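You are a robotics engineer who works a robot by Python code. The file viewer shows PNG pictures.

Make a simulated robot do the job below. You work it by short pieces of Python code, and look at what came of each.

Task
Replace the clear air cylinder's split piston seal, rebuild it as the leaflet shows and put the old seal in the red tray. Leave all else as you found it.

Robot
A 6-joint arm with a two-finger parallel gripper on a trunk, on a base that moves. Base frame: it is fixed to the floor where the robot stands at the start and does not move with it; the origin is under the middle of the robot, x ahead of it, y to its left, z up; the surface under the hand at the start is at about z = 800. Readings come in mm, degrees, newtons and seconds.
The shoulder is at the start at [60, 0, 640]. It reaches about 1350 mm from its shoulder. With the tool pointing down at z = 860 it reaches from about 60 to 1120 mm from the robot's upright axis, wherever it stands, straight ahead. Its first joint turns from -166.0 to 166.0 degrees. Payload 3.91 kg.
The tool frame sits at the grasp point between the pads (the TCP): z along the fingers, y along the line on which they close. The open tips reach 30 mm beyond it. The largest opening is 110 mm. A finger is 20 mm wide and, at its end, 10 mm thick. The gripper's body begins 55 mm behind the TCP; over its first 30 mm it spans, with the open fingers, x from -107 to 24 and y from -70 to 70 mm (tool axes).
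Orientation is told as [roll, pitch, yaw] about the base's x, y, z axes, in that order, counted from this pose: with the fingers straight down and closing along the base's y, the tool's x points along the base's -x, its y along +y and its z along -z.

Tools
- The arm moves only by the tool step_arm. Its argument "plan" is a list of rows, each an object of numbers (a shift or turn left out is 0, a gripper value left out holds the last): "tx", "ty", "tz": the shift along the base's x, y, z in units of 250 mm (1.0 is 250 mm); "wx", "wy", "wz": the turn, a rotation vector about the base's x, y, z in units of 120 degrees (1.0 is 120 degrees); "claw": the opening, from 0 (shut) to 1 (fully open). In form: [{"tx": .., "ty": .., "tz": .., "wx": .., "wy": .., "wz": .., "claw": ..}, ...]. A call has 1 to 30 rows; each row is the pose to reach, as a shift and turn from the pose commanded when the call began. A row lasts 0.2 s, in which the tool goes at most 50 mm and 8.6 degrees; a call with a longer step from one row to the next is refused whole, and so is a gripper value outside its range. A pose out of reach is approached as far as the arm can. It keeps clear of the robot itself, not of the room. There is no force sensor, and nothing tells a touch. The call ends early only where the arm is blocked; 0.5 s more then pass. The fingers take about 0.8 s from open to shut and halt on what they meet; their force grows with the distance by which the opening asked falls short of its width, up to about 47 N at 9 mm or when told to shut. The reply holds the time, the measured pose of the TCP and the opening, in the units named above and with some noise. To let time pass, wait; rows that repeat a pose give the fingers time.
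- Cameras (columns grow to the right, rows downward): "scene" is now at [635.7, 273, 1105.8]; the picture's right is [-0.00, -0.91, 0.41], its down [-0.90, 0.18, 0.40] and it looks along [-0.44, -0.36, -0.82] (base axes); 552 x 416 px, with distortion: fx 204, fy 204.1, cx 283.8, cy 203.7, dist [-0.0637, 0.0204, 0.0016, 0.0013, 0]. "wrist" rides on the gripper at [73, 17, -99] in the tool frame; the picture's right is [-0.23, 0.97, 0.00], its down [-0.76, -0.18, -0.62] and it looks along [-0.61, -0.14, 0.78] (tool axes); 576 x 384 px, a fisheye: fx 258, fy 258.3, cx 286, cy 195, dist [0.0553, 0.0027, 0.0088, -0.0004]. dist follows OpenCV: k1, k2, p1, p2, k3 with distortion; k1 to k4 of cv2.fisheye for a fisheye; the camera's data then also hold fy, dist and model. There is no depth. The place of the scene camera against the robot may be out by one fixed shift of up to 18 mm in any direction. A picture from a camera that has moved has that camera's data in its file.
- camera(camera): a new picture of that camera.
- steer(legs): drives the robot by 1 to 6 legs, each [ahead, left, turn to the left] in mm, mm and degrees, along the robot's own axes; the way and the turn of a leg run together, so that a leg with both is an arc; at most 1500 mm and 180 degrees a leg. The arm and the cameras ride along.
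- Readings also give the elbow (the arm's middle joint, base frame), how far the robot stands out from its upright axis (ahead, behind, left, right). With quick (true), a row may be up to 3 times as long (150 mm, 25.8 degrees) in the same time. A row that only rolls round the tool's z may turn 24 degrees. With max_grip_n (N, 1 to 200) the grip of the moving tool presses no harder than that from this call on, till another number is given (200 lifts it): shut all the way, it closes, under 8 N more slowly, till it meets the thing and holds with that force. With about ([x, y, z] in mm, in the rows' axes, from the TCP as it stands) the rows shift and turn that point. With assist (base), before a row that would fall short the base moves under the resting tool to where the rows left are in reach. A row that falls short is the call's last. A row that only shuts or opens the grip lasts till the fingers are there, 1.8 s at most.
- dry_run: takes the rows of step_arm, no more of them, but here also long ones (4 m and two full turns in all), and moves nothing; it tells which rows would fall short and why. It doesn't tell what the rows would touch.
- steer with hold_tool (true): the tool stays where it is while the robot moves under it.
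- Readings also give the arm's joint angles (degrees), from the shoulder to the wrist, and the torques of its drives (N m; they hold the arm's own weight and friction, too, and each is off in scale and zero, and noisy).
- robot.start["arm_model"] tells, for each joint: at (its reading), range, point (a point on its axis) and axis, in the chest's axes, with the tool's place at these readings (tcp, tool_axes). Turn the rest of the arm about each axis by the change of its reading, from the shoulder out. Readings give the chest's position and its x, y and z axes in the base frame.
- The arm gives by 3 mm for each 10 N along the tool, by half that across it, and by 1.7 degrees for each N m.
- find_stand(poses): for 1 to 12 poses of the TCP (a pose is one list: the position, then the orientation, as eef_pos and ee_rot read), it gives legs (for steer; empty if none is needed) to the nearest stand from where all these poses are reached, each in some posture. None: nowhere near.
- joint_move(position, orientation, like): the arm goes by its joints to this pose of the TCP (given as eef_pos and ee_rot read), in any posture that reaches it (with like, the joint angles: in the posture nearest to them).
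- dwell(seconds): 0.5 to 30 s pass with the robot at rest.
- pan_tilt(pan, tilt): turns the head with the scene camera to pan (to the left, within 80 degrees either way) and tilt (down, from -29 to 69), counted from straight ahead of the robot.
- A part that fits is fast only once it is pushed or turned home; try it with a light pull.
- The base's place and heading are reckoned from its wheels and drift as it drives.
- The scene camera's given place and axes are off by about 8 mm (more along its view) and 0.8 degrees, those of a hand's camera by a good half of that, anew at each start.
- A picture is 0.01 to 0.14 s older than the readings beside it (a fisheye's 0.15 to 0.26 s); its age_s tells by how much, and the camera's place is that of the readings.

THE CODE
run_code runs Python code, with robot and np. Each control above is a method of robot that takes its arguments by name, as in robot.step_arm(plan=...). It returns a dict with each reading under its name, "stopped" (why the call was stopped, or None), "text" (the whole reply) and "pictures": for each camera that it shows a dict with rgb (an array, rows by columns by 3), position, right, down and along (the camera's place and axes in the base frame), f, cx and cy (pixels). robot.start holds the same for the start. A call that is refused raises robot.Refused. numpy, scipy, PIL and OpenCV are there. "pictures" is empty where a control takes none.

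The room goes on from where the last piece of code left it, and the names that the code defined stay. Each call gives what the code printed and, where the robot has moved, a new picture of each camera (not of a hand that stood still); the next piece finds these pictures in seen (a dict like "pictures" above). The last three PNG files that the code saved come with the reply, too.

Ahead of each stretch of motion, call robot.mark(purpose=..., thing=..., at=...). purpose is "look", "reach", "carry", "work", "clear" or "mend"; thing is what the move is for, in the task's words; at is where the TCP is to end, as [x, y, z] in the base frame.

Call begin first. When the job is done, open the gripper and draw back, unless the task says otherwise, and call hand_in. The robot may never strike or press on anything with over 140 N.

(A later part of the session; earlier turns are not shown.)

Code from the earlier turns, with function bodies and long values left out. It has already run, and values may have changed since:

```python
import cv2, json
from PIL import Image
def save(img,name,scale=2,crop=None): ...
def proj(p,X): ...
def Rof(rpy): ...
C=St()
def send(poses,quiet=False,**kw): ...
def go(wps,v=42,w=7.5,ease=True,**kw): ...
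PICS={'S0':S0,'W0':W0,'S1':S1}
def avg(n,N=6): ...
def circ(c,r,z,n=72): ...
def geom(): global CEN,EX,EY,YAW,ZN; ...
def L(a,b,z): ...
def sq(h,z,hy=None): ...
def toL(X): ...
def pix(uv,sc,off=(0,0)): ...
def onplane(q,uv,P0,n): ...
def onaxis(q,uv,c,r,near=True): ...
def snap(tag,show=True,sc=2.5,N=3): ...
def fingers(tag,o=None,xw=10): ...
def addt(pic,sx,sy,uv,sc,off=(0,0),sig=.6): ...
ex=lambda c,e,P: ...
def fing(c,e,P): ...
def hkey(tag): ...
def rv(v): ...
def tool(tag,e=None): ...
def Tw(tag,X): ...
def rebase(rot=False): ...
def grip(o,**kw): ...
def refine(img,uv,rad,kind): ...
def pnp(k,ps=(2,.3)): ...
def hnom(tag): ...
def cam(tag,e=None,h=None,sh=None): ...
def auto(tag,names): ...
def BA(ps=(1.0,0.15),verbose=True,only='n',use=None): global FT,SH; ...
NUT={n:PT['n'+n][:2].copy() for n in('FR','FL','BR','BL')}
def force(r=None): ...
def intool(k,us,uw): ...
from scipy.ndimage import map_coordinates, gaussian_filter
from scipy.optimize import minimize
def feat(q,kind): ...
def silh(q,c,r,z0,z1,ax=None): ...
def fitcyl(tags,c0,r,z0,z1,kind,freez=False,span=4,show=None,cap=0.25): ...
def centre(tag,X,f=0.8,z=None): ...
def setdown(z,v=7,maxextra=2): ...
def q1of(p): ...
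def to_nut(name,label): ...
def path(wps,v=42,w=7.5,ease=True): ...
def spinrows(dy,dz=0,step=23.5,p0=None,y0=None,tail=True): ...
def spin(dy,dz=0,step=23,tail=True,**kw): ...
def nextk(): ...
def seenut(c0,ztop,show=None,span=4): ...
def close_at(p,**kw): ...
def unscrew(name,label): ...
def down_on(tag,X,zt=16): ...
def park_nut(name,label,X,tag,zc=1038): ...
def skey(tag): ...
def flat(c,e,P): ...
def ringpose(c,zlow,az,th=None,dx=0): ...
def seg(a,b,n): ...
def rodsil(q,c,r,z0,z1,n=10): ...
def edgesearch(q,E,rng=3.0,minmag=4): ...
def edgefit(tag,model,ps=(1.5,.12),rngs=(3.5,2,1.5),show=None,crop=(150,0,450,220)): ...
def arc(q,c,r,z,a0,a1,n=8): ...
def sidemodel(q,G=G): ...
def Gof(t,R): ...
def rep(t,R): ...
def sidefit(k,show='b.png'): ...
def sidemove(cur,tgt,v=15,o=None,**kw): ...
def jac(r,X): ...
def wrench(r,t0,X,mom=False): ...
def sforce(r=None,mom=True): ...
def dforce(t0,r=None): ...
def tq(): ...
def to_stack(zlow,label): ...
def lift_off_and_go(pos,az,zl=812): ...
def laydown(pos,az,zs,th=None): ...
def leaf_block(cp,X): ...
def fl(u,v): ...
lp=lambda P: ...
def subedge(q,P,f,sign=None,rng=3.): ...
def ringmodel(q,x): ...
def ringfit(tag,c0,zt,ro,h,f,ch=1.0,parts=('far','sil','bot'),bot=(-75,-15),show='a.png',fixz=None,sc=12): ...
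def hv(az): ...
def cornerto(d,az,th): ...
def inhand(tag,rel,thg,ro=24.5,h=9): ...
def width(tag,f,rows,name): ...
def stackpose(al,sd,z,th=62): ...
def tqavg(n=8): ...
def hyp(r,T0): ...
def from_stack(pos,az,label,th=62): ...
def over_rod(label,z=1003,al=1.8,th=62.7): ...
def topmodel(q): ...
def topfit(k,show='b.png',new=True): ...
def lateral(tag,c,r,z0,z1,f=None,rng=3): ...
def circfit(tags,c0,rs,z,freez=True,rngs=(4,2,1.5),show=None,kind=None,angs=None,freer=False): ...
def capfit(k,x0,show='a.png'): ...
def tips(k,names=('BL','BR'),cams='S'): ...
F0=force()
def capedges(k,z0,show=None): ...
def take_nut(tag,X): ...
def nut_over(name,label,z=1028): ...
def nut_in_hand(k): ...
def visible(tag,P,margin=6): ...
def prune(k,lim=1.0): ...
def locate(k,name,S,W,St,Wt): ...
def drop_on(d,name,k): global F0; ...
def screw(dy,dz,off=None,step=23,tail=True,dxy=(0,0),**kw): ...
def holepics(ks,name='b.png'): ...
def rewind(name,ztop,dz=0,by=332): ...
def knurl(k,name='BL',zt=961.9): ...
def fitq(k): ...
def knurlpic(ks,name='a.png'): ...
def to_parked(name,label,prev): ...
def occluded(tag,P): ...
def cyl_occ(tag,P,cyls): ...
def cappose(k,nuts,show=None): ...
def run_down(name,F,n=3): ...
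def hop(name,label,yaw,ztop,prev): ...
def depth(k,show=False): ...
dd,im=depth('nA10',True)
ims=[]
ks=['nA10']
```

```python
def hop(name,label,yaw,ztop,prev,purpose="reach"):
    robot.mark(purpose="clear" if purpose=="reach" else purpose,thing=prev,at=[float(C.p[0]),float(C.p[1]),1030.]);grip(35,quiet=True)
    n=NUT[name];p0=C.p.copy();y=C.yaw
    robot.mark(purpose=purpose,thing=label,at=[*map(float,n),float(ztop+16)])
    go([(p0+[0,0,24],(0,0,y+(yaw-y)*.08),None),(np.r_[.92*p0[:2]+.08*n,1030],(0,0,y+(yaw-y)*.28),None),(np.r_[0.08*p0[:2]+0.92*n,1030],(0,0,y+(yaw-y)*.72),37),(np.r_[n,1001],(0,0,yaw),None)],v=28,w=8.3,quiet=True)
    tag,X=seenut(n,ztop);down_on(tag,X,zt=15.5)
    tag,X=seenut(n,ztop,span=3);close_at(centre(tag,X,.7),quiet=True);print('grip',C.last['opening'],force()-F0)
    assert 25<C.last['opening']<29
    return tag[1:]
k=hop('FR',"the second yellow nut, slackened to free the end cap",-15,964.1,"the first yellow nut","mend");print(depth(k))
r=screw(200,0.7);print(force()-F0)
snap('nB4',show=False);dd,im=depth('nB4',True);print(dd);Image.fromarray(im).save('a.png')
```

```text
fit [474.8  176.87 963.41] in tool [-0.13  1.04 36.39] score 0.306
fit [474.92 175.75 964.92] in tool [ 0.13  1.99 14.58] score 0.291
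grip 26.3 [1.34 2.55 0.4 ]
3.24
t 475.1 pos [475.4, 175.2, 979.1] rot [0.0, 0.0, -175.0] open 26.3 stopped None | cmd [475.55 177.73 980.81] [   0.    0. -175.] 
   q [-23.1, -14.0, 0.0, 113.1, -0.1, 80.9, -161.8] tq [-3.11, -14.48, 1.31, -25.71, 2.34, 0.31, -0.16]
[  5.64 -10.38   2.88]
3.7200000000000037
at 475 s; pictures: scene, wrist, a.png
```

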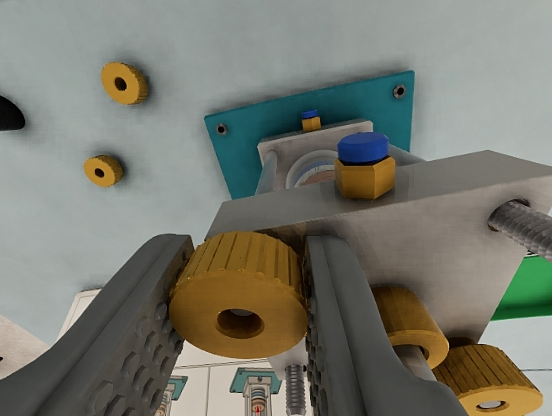

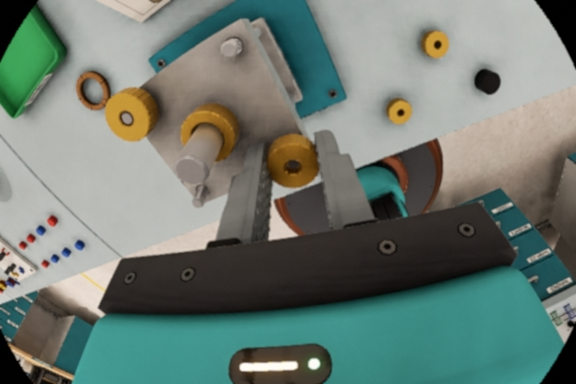

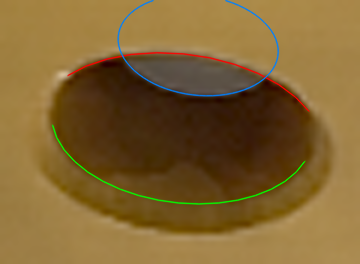

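```python
r=send([(C.p+[-.6,-1.4,0],Rof([0,0,C.yaw+6]),None)],quiet=True);C.yaw+=6;print(C.yaw,r['ee_rot'],r['joint torques'],r['opening'],force()-F0)
snap('nB5',show=False);print(depth('nB5'));knurlpic(['nB4','nB5'])
save(PICS['SnB5']['rgb'][150:300,440:552],'b.png',7)
```

```text
191.0 [0.2, 0.1, -169.0] [-1.93, -16.67, 0.3, -26.59, 1.41, 0.86, -0.13] 26.3 [ 6.29 -5.41  0.13]
3.74
at 476 s; pictures: scene, wrist, a.png, b.png
```

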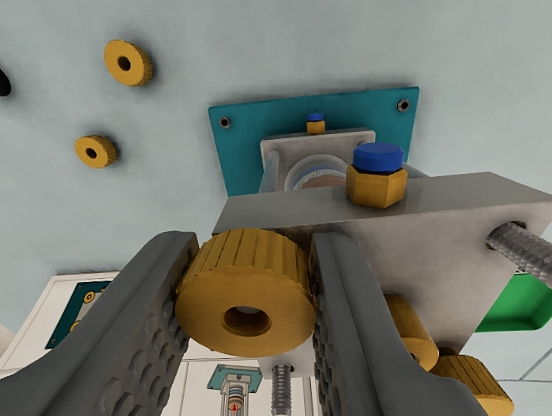

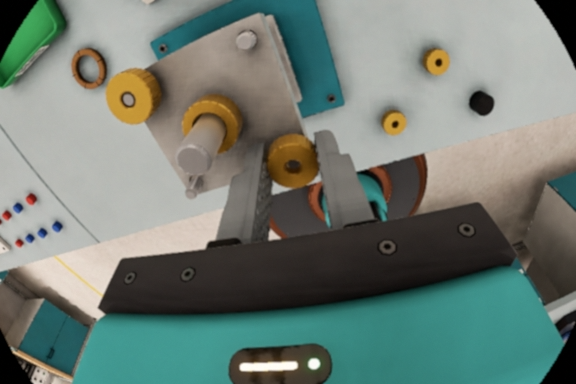

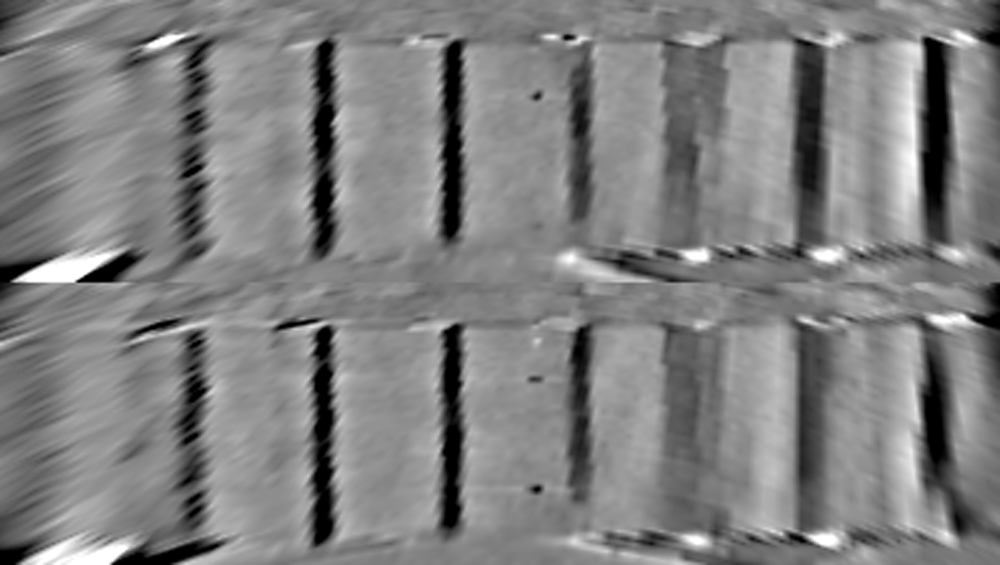

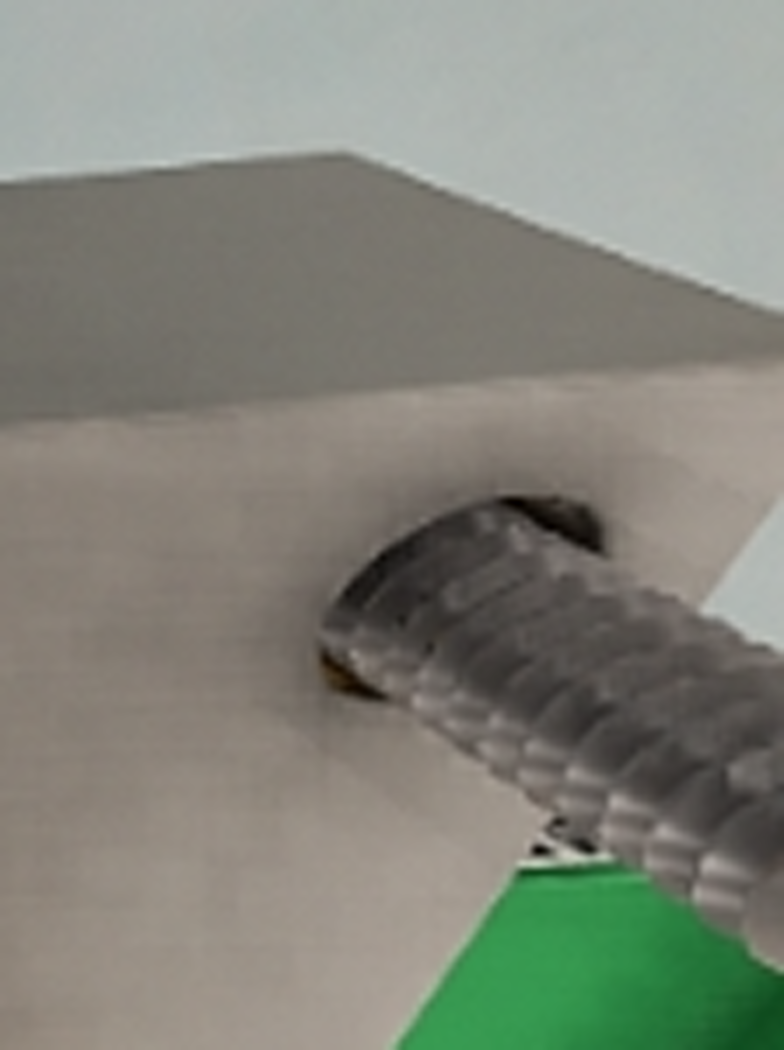

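```python
k=hop('BL',"the first yellow nut, eased so the end cap lies level",30,961.4,"the second yellow nut","mend");print(depth(k))
r=screw(150,0.4);print(force()-F0)
snap('nA13',show=False);dd,im=depth('nA13',True);print(dd);Image.fromarray(im).save('a.png')
```

```text
fit [520.46 257.81 960.81] in tool [ 0.34  1.1  38.89] score 0.310
fit [518.82 257.79 961.32] in tool [-1.37  0.01 15.67] score 0.252
grip 26.7 [-2.51 -1.65  1.5 ]
0.38
t 485.9 pos [518.9, 257.1, 977.1] rot [0.1, -0.3, 179.8] open 26.7 stopped None | cmd [519.15 258.92 978.01] [  0.   0. 180.] 
   q [-29.4, -6.5, 0.0, 106.7, 0.0, 80.1, -150.3] tq [-1.43, -21.37, 1.0, -28.16, 0.26, -0.52, -0.2]
[-1.48 -3.1   0.18]
0.3600000000000009
at 486 s; pictures: scene, wrist, a.png
```

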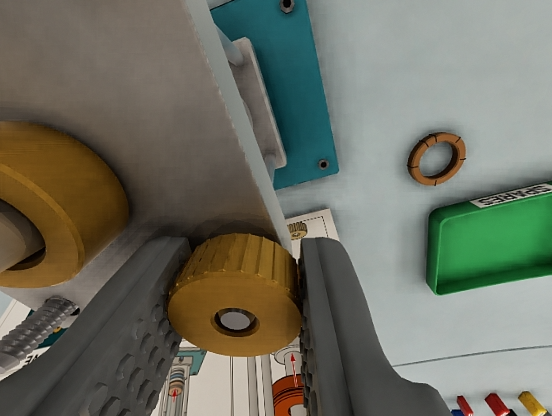

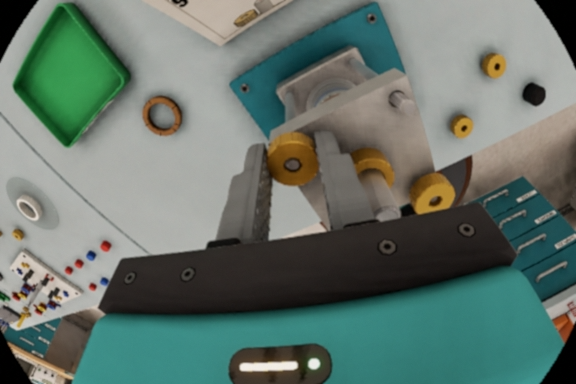

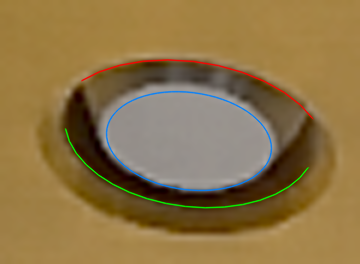

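```python
def goroll(wps,v,w,**kw):
    try: return go(wps,v=v,w=w,**kw)
    except robot.Refused as e:
        print('refused:',e);return go(wps,v=v,w=8.3,**kw)
def hop(name,label,yaw,ztop,prev,purpose="reach",zt=15.5):
    robot.mark(purpose="clear" if purpose=="reach" else purpose,thing=prev,at=[float(C.p[0]),float(C.p[1]),1030.]);grip(35,quiet=True)
    n=NUT[name];p0=C.p.copy();y=C.yaw
    robot.mark(purpose=purpose,thing=label,at=[*map(float,n),float(ztop+16)])
    goroll([(p0+[0,0,24],(0,0,y+(yaw-y)*.08),None),(np.r_[.92*p0[:2]+.08*n,1030],(0,0,y+(yaw-y)*.28),None),(np.r_[0.08*p0[:2]+0.92*n,1030],(0,0,y+(yaw-y)*.72),37),(np.r_[n,1001],(0,0,yaw),None)],v=24,w=20,quiet=True)
    tag,X=seenut(n,ztop);down_on(tag,X,zt=zt)
    tag,X=seenut(n,ztop,span=3);close_at(centre(tag,X,.7),quiet=True);print('grip',C.last['opening'],force()-F0)
    assert 25<C.last['opening']<29
    return tag[1:]
k=hop('FR',"the second yellow nut, slackened to free the end cap",-95,964.7,"the first yellow nut","mend");print(depth(k),C.last['clock'])
r=screw(280,1.0);print(force()-F0)
snap('nB6',show=False);dd,im=depth('nB6',True);print(dd)
a=[PICS[k]['rgb'][150:300,440:552] for k in('SnB4','SnB6')];save(np.hstack(a),'b.png',6)
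```

```text
refused: row 1 steps farther than a row can; nothing moved
fit [476.66 176.83 964.61] in tool [ 1.64  0.64 34.38] score 0.306
fit [475.85 175.63 964.36] in tool [-0.33 -0.84 14.94] score 0.275
grip 27.0 [ 0.83 -2.32 -0.56]
4.88 496.3
t 499.7 pos [474.9, 174.8, 981.2] rot [-0.2, -0.1, -174.8] open 26.5 stopped None | cmd [474.87 176.73 983.11] [   0.    0. -175.] 
   q [-22.8, -14.1, 0.0, 112.9, 0.3, 81.1, -162.4] tq [0.46, -15.46, 0.41, -27.79, -0.39, 1.69, -0.03]
[ 6.59  3.78 -3.76]
4.580000000000005
at 500 s; pictures: scene, wrist, a.png, b.png
```

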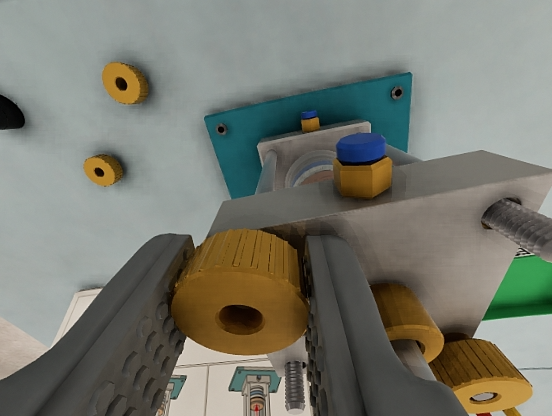

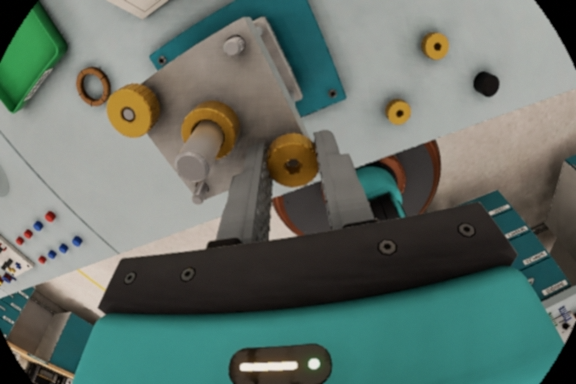

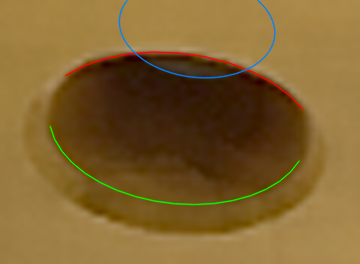

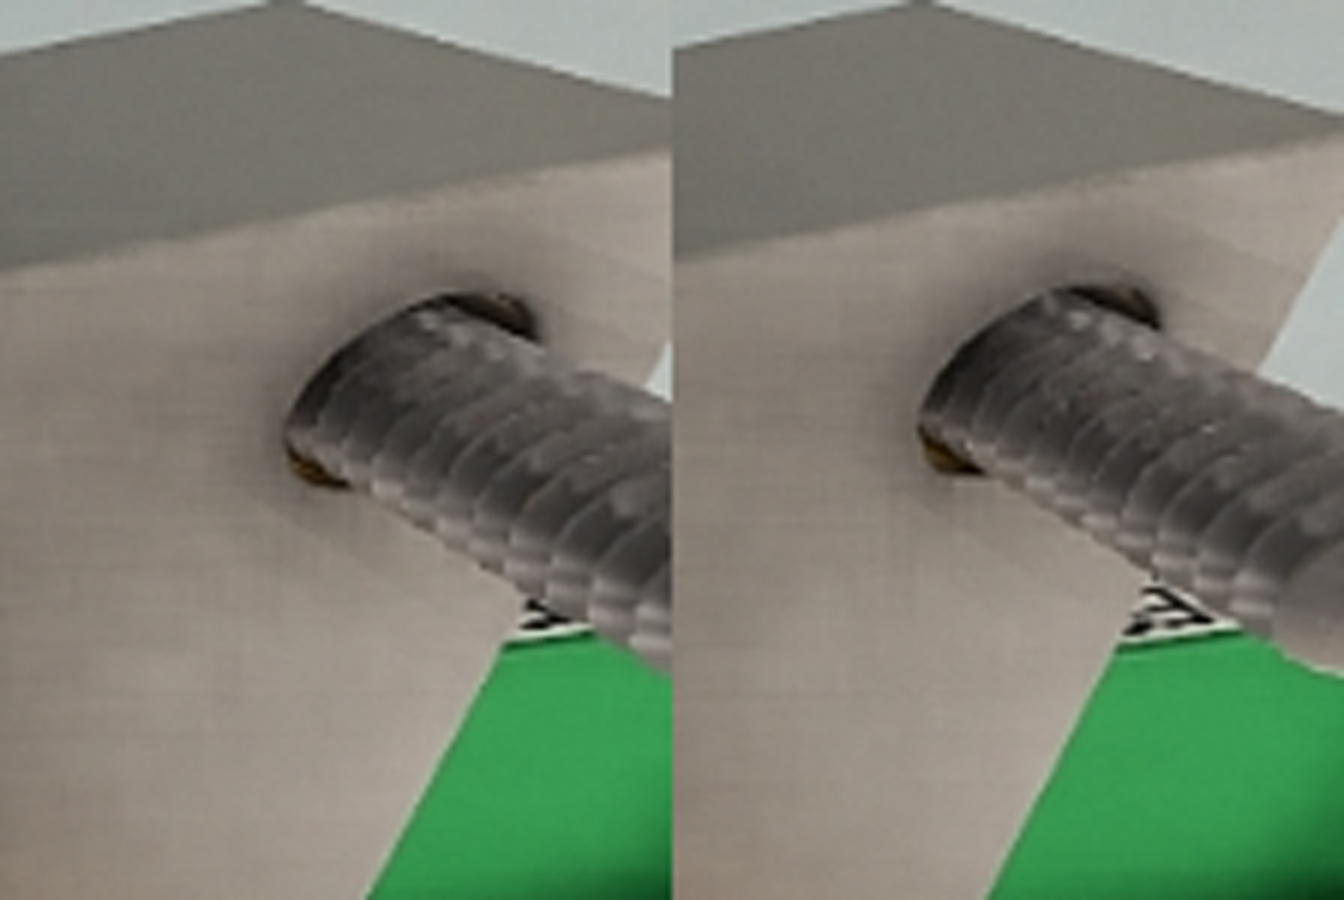

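```python
def goroll(wps,v,w,**kw): return go(wps,v=v,w=8.3,**kw)
k=hop('BL',"the first yellow nut, eased so the end cap lies level",110,961.3,"the second yellow nut","mend",zt=15.3);print(depth(k),C.last['clock'])
snap('nA14',show=False);ks=['nA14']
def slowturn(dy,n,dp=(0,0,0)):
    y0=C.yaw;p0=C.p.copy();r=send([(p0+np.array(dp)*(i+1)/n,Rof([0,0,y0+dy*(i+1)/n]),None) for i in range(n)],quiet=True);C.yaw=y0+dy
    print(round(C.yaw,1),r['ee_rot'],'tq7',r['joint torques'][-1],'open',r['opening'],force()-F0,r['stopped']);return r
for i in range(3):
    slowturn(5,2);ks.append('nA%d'%(15+i));snap(ks[-1],show=False)
print([depth(k) for k in ks]);knurlpic(ks)
```

```text
fit [519.69 256.7  962.12] in tool [ 0.06 -0.18 39.18] score 0.334
fit [519.48 257.12 960.63] in tool [-1.35  0.69 15.07] score 0.266
grip 26.4 [ 5.61 -1.31  5.93]
0.36 504.6
115.0 [0.0, 0.1, 114.5] tq7 0.21 open 26.4 [ 8.   -2.04  1.02] None
120.0 [0.0, -0.3, 119.8] tq7 -0.04 open 26.1 [5.12 0.82 1.54] None
125.0 [0.0, 0.0, 124.7] tq7 0.07 open 26.0 [4.87 2.3  2.88] None
[0.34, 0.36, 0.36, 0.36]
at 507 s; pictures: scene, wrist, a.png
```

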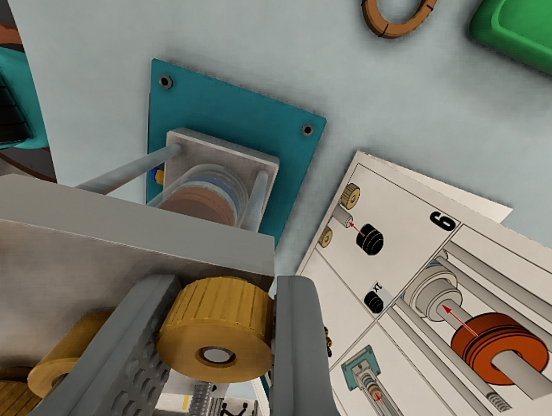

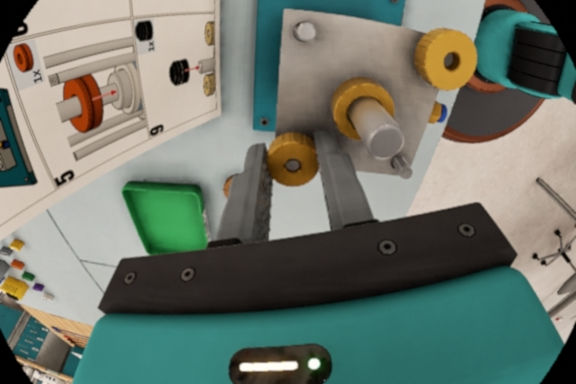

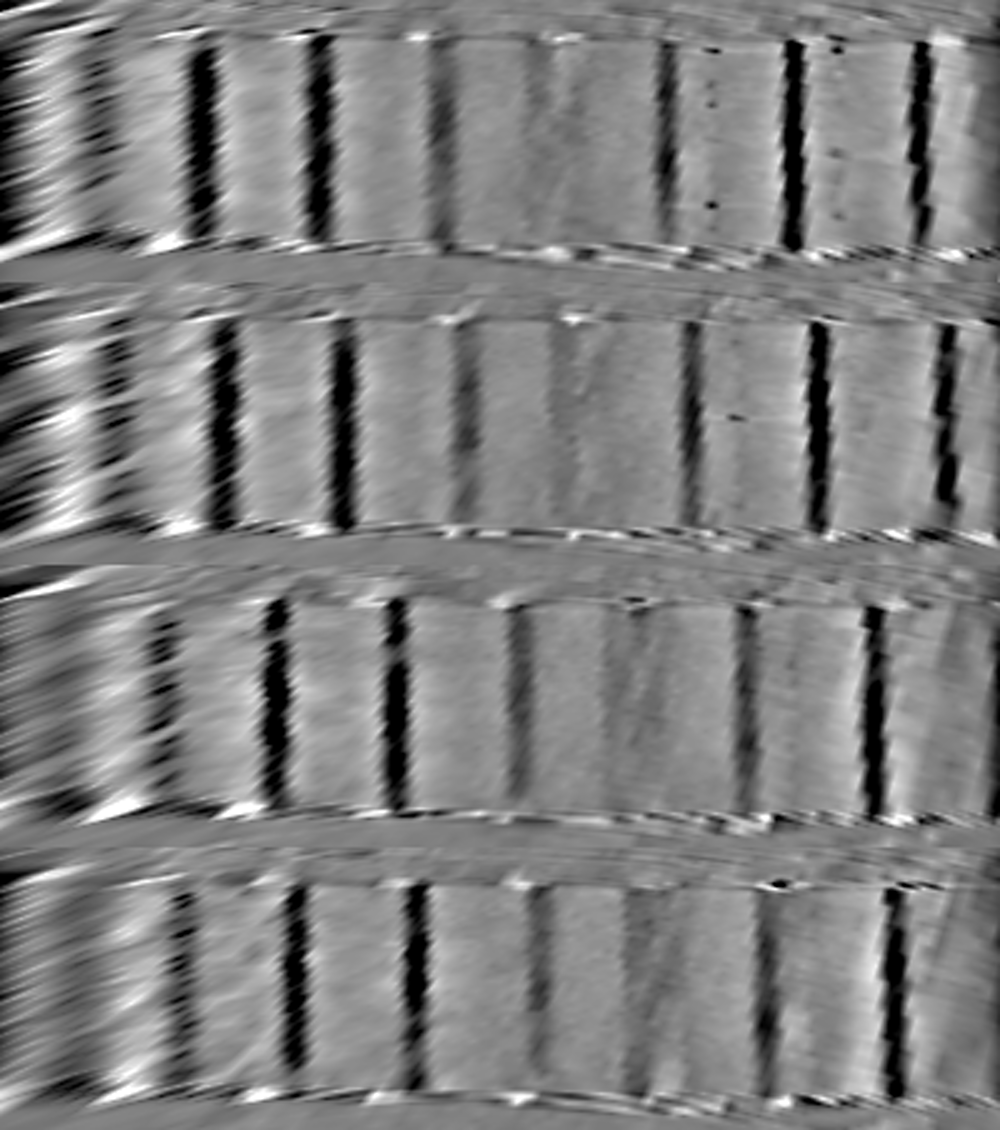

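```python
def holecentre(k):
    tg='S'+k;q=cam(tg);t,R=tool('W'+k);X=t+R@fitq(k);g=q['rgb'].astype(float);yel=gaussian_filter((g[...,0]-g[...,2]),.3);c=X[:2].copy()
    mod=lambda c:[arc(q,c,4.75,X[2]-.2,-55,55,12),arc(q,c,4.35,X[2]-.6,100,260,18)]
    def sc(c):
        s=0
        for e in mod(c):
            uv=proj(q,e);u0=proj(q,np.r_[c,X[2]-.4]);n=uv-u0;n/=np.linalg.norm(n,axis=1,keepdims=True);a=uv+.8*n;b=uv-.8*n
            s+=np.mean(map_coordinates(yel,[a[:,1],a[:,0]],order=1)-map_coordinates(yel,[b[:,1],b[:,0]],order=1))
        return -s
    gr=np.arange(-1.2,1.21,.2);c=min(((sc(c+[i,j]),tuple(c+[i,j])) for i in gr for j in gr))[1]
    c=minimize(sc,c,method='Nelder-Mead',options=dict(initial_simplex=np.array(c)+[[0,0],[.1,0],[0,.1]],xatol=.005)).x
    return np.r_[c,X[2]]
def phase(k):
    """the knurl's angle in the world, modulo one tooth"""
    q=cam('S'+k);X=holecentre(k);d=q['position'][:2]-X[:2];a0=np.degrees(np.arctan2(d[1],d[0]));az=a0+np.arange(-38.57,38.57,.2);g=q['rgb'].astype(float).sum(2);rows=[]
    for dz in np.arange(1.5,10,.25):
        uv=proj(q,X+np.c_[14*np.cos(np.radians(az)),14*np.sin(np.radians(az)),np.full(len(az),-dz)]);rows.append(map_coordinates(g,[uv[:,1],uv[:,0]],order=1))
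    return az,np.array(rows)
def worldknurl(ks,name='a.png'):
    ims=[];P=[phase(k) for k in ks];lo=min(p[0][0] for p in P);A=np.arange(lo,lo+140,.125)
    for az,r in P:
        r=np.clip(128+(r-gaussian_filter(r,(0,18)))*3,0,255);az=az-360*round((az[0]-lo)/360)
        ims.append(np.repeat(np.array([np.interp(A,az,x,left=255,right=255) for x in r]),3,0))
    save(np.vstack(ims).astype(np.uint8),name,1.3)
for i in range(4):
    slowturn(8,2);ks.append('nA%d'%(18+i));snap(ks[-1],show=False)
print([depth(k) for k in ks]);worldknurl(ks)
```

```text
133.0 [-0.1, 0.0, 132.8] tq7 0.0 open 26.3 [3.36 1.39 5.1 ] None
141.0 [-0.1, 0.1, 140.8] tq7 0.08 open 26.3 [2.44 3.11 4.71] None
149.0 [-0.1, -0.1, 148.8] tq7 -0.04 open 26.3 [3.   5.82 4.86] None
157.0 [-0.1, -0.1, 156.8] tq7 -0.13 open 26.3 [ 2.59 -2.46  1.64] None
[0.34, 0.36, 0.36, 0.36, 0.36, 0.38, 0.44, 0.46]
at 510 s; pictures: scene, wrist, a.png
```

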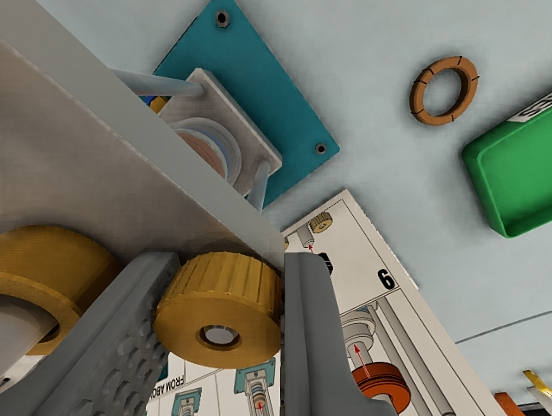

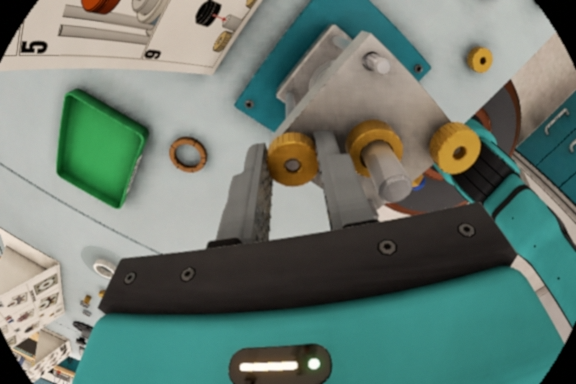

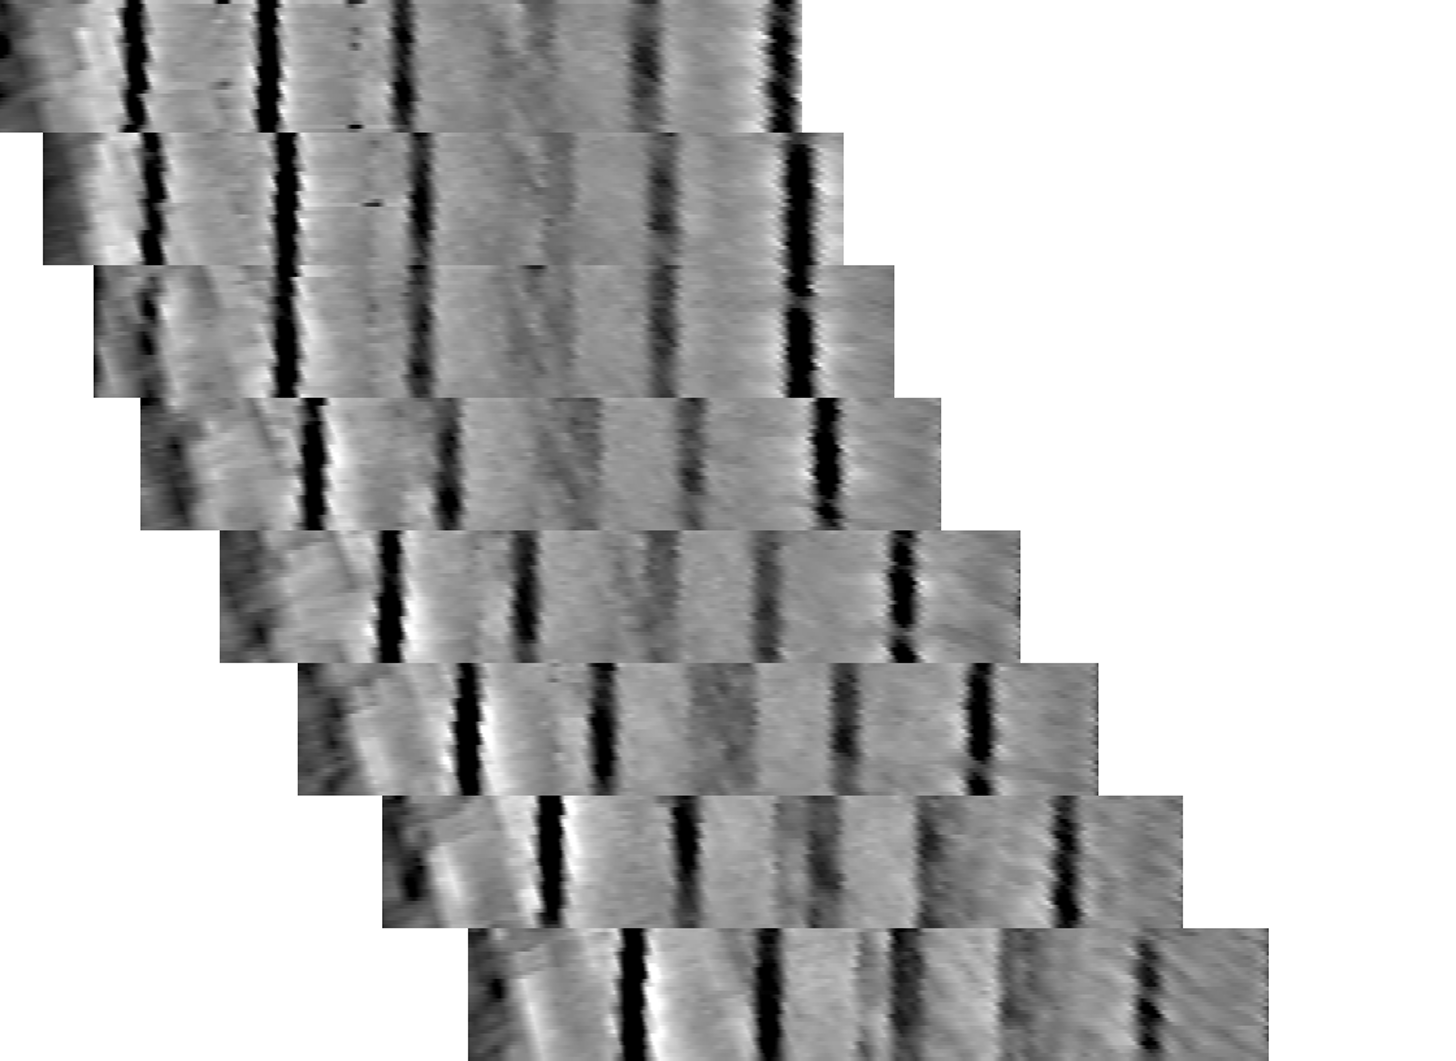

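```python
r=screw(37,0.1,quiet=True);snap('nA22',show=False);print(depth('nA22'),r['joint torques'][-1])
dd=depth('nA22');need=float(np.clip((0.82-dd)/1.25*360,40,90));print('need',need)
k=rewind('BL',961.5,by=-(need+2));print(depth(k))
r=screw(need,0.2);snap('nA23',show=False);print(depth('nA23'))
a=[PICS[k]['rgb'][200:416,0:220] for k in('SnA22','SnA23','S52' if 'S52' in PICS else 'SnA22')];save(np.hstack(a),'b.png',2.6)
```

```text
0.5 -0.02
need 90.0
fit [518.95 258.06 961.81] in tool [ 0.5  -0.4  14.09] score 0.250
  grip 26.1 [3.68 0.25 1.49]
0.66
t 515.6 pos [518.2, 258.7, 976.5] rot [0.1, 0.0, -168.0] open 26.1 stopped None | cmd [518.71 258.34 977.42] [   0.    0. -168.] 
   q [-29.4, -6.7, 0.0, 106.9, 0.0, 79.8, -162.6] tq [0.12, -22.22, 1.48, -27.34, 0.44, -0.48, 0.13]
0.84
at 516 s; pictures: scene, wrist, b.png
```

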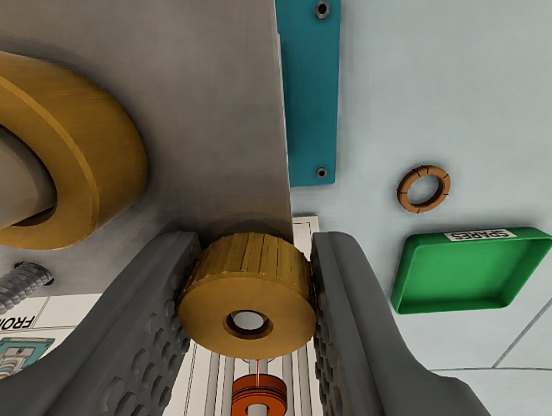

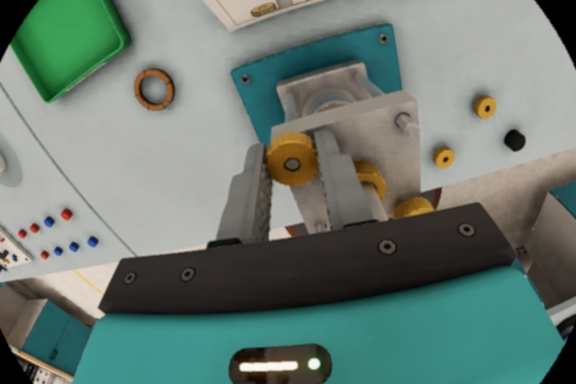

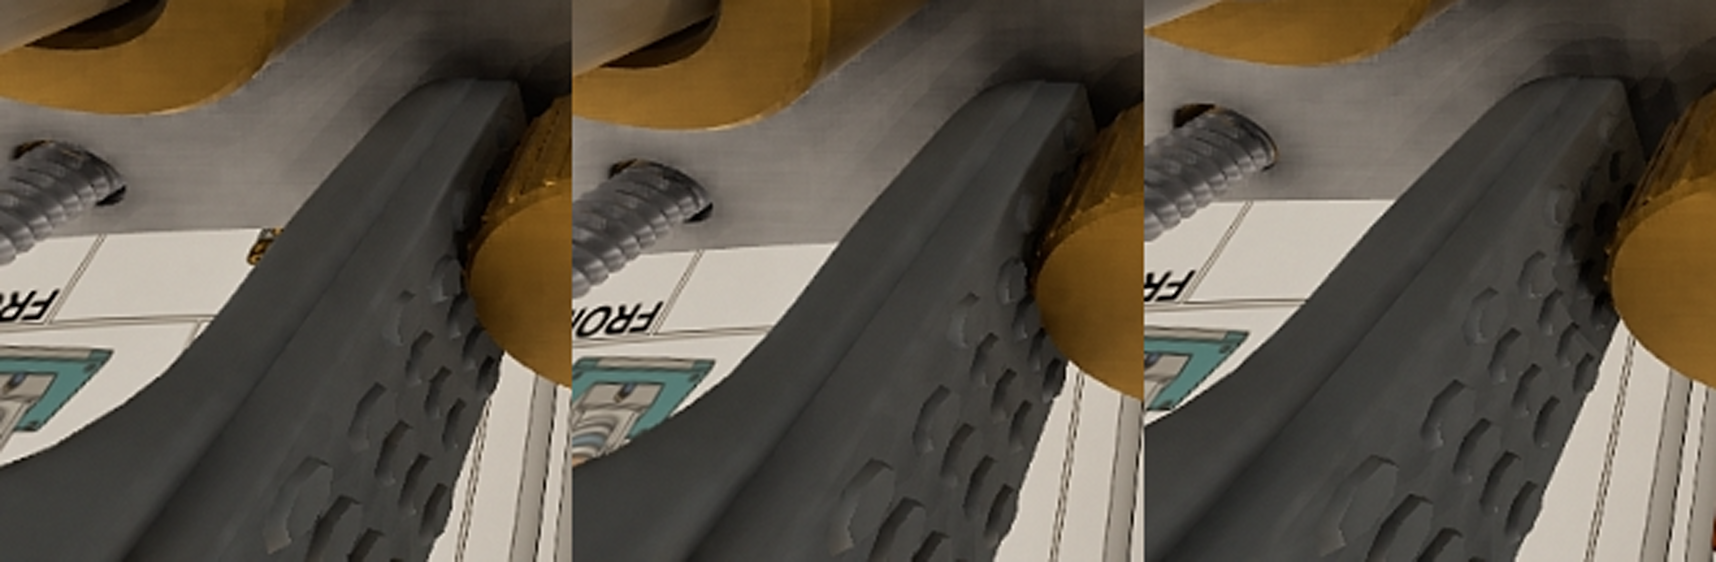

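```python
k=hop('FR',"the second yellow nut",q1of(NUT['FR'])+166,965.6,"the first yellow nut",zt=16)
robot.mark(purpose="work",thing="the second yellow nut, screwed on",at=[*map(float,NUT['FR']),978.])
def stroke(dy=-332,dz=None):
    r=screw(dy,dy/360*1.25 if dz is None else dz,quiet=True);k='x%d'%nextk();snap(k,show=False);dd=depth(k)
    print('  turned: lag %.1f tq7 %.2f depth %.2f'%((r['ee_rot'][2]-C.yaw+180)%360-180,r['joint torques'][-1],dd),force()-F0,r['stopped']);assert not r['stopped'];return dd,k
dd,k=stroke(dz=-1.5)
for i in range(2):
    if C.last['joint torques'][-1]>0.5: break
    rewind('FR',961+dd);dd,k=stroke()
save(PICS['S'+k]['rgb'],'a.png',2.5)
```

```text
fit [475.21 174.43 965.06] in tool [ 1.51 -1.24 33.33] score 0.342
fit [474.94 175.27 966.11] in tool [ 0.31 -0.09 17.19] score 0.272
grip 26.4 [-0.43 -0.78  1.27]
  turned: lag -0.0 tq7 -0.08 depth 3.46 [-7.65 -1.98  3.33] None
fit [475.39 174.5  964.28] in tool [-1.35  0.46 17.13] score 0.309
  grip 26.5 [1.89 0.9  0.82]
  turned: lag -0.1 tq7 -0.09 depth 2.28 [2.33 4.28 4.16] None
fit [475.03 174.78 962.19] in tool [-0.21 -0.16 16.11] score 0.311
  grip 26.2 [ 0.07  0.54 -0.45]
  turned: lag -0.0 tq7 -0.12 depth 1.10 [-4.4   5.11 -0.52] None
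at 541 s; pictures: scene, wrist, a.png
```

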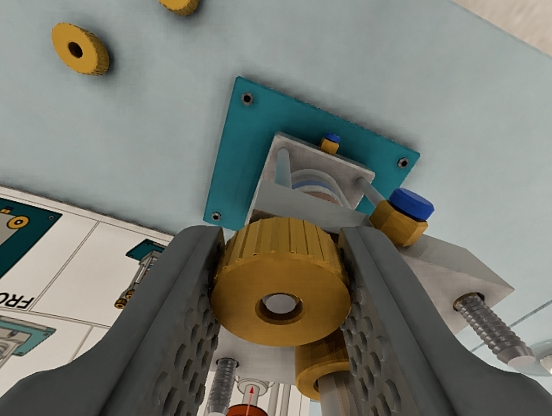

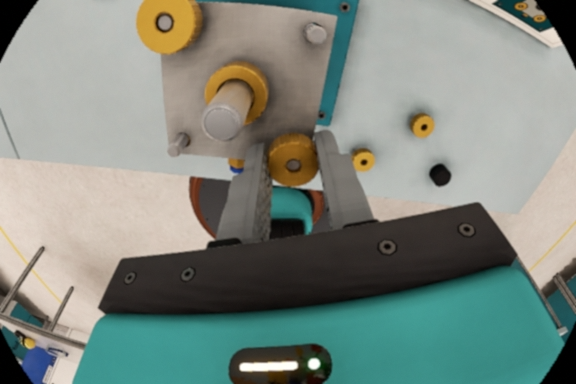

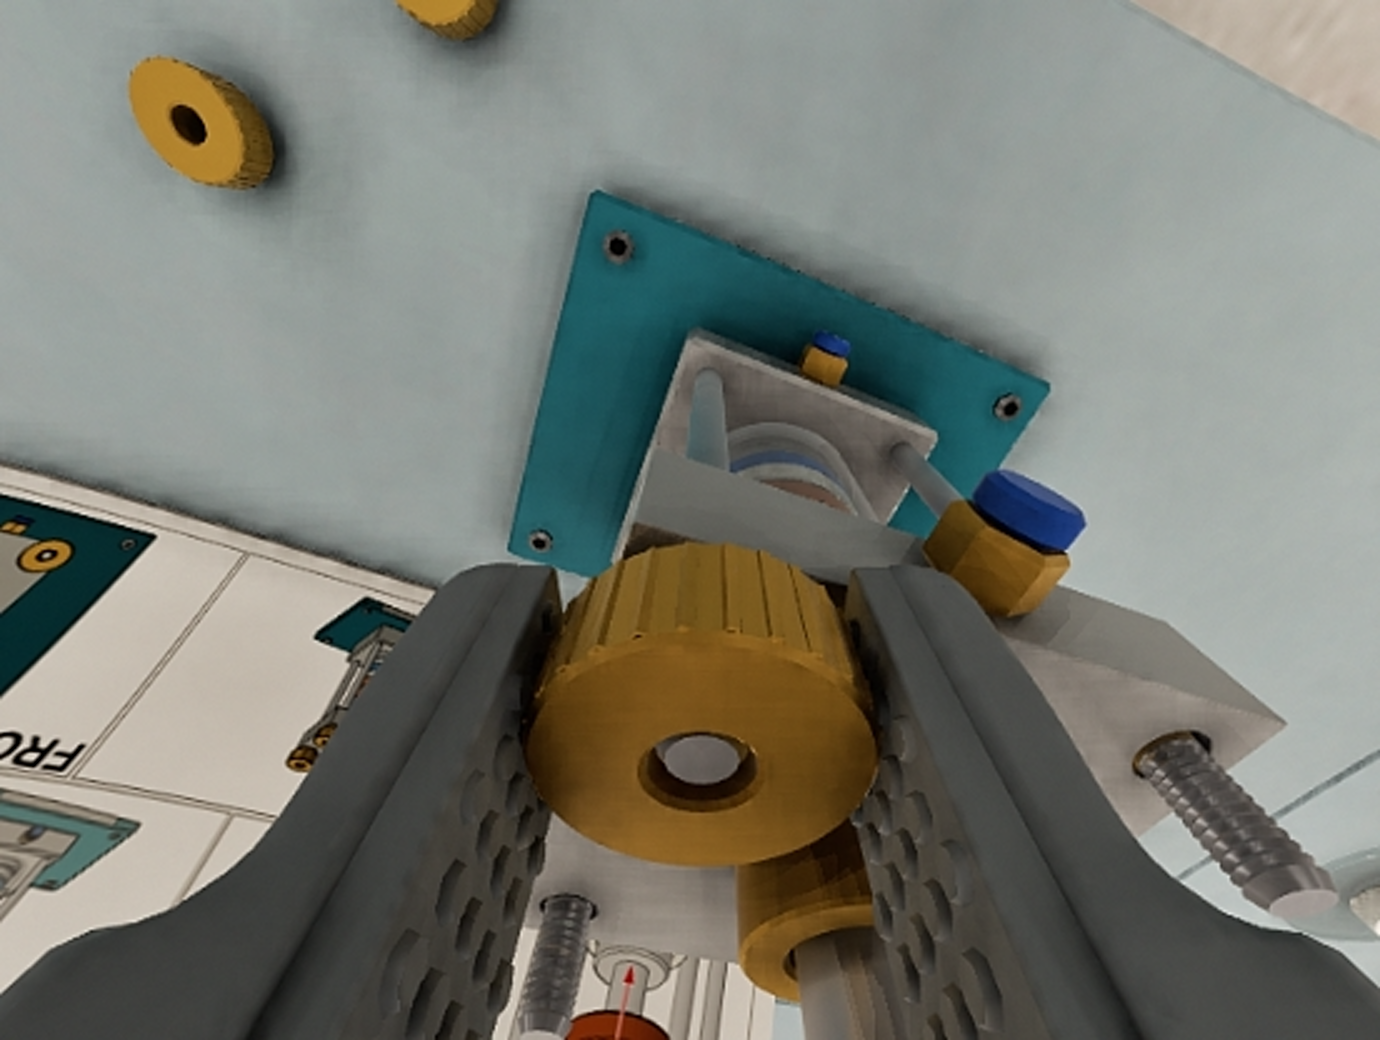

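```python
def snug(steps=6,dy=-12,lim=0.4):
    for i in range(steps):
        y0=C.yaw;r=send([(C.p.copy(),Rof([0,0,y0+dy]),None)],quiet=True);C.yaw=y0+dy;k='x%d'%nextk();snap(k,show=False)
        lag=(r['ee_rot'][2]-C.yaw+180)%360-180;t7=r['joint torques'][-1]
        print('  yaw %.0f lag %.1f tq7 %.2f open %.1f depth %.2f'%(C.yaw,lag,t7,r['opening'],depth(k)),r['stopped'])
        if t7>lim or r['stopped'] or r['joint angles'][-1]>158: break
    return k
rewind('FR',962,by=160,dz=-.5)
r=screw(-72,-.2,tail=False,quiet=True);print(r['joint torques'][-1])
k=snug()
```

```text
fit [474.33 176.1  962.2 ] in tool [ 0.22  0.98 15.7 ] score 0.351
  grip 26.7 [-3.05  3.61 -2.16]
0.19
  yaw -67 lag -0.0 tq7 0.06 open 26.7 depth 0.88 None
  yaw -79 lag -0.2 tq7 0.31 open 26.7 depth 0.84 None
  yaw -91 lag 0.3 tq7 0.27 open 26.7 depth 0.80 None
  yaw -103 lag 0.5 tq7 0.31 open 26.5 depth 0.80 None
  yaw -115 lag 0.7 tq7 0.66 open 26.5 depth 0.76 None
at 549 s; pictures: scene, wrist
```

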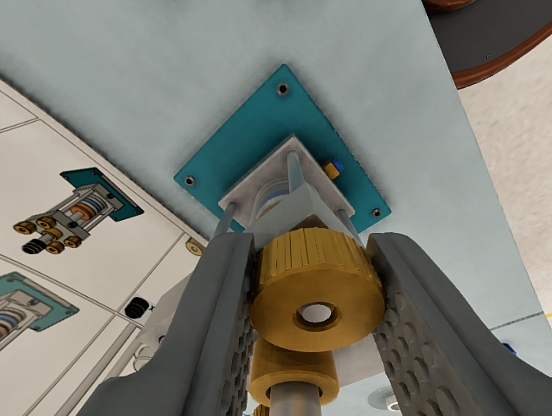

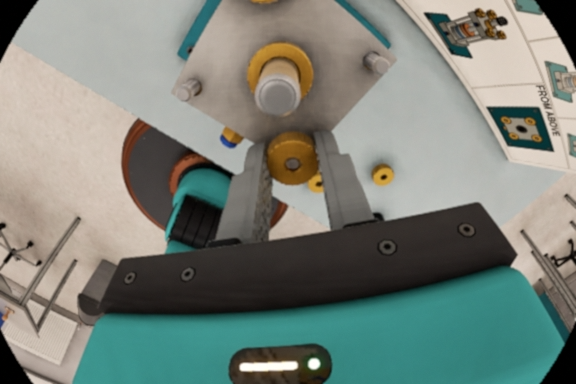

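```python
tag,X=to_parked('BR',"the third yellow nut","the second yellow nut")
take_nut(tag,X);nut_over('BR',"the third yellow nut")
snap('nC');XN=nut_in_hand('nC')
```

```text
fit [509.63  17.42 816.52] in tool [ 0.85  2.81 49.17] score 0.357
grip 26.3 [507.3, 16.9, 830.6]
t 561.0 pos [537.3, 194.1, 1026.1] rot [0.2, -0.3, -172.0] open 26.1 stopped None | cmd [ 538.15  194.38 1028.  ] [   0.      0.   -171.86] 
   q [-22.1, -7.8, 0.0, 102.6, -0.1, 85.4, -166.0] tq [-0.17, -19.84, 0.87, -27.77, -0.09, 0.02, 0.03]
fit [ 535.42  193.41 1010.37] in tool [-1.87  0.37 15.74] score 0.284
at 561 s; pictures: scene, wrist, S.png, W.png
```

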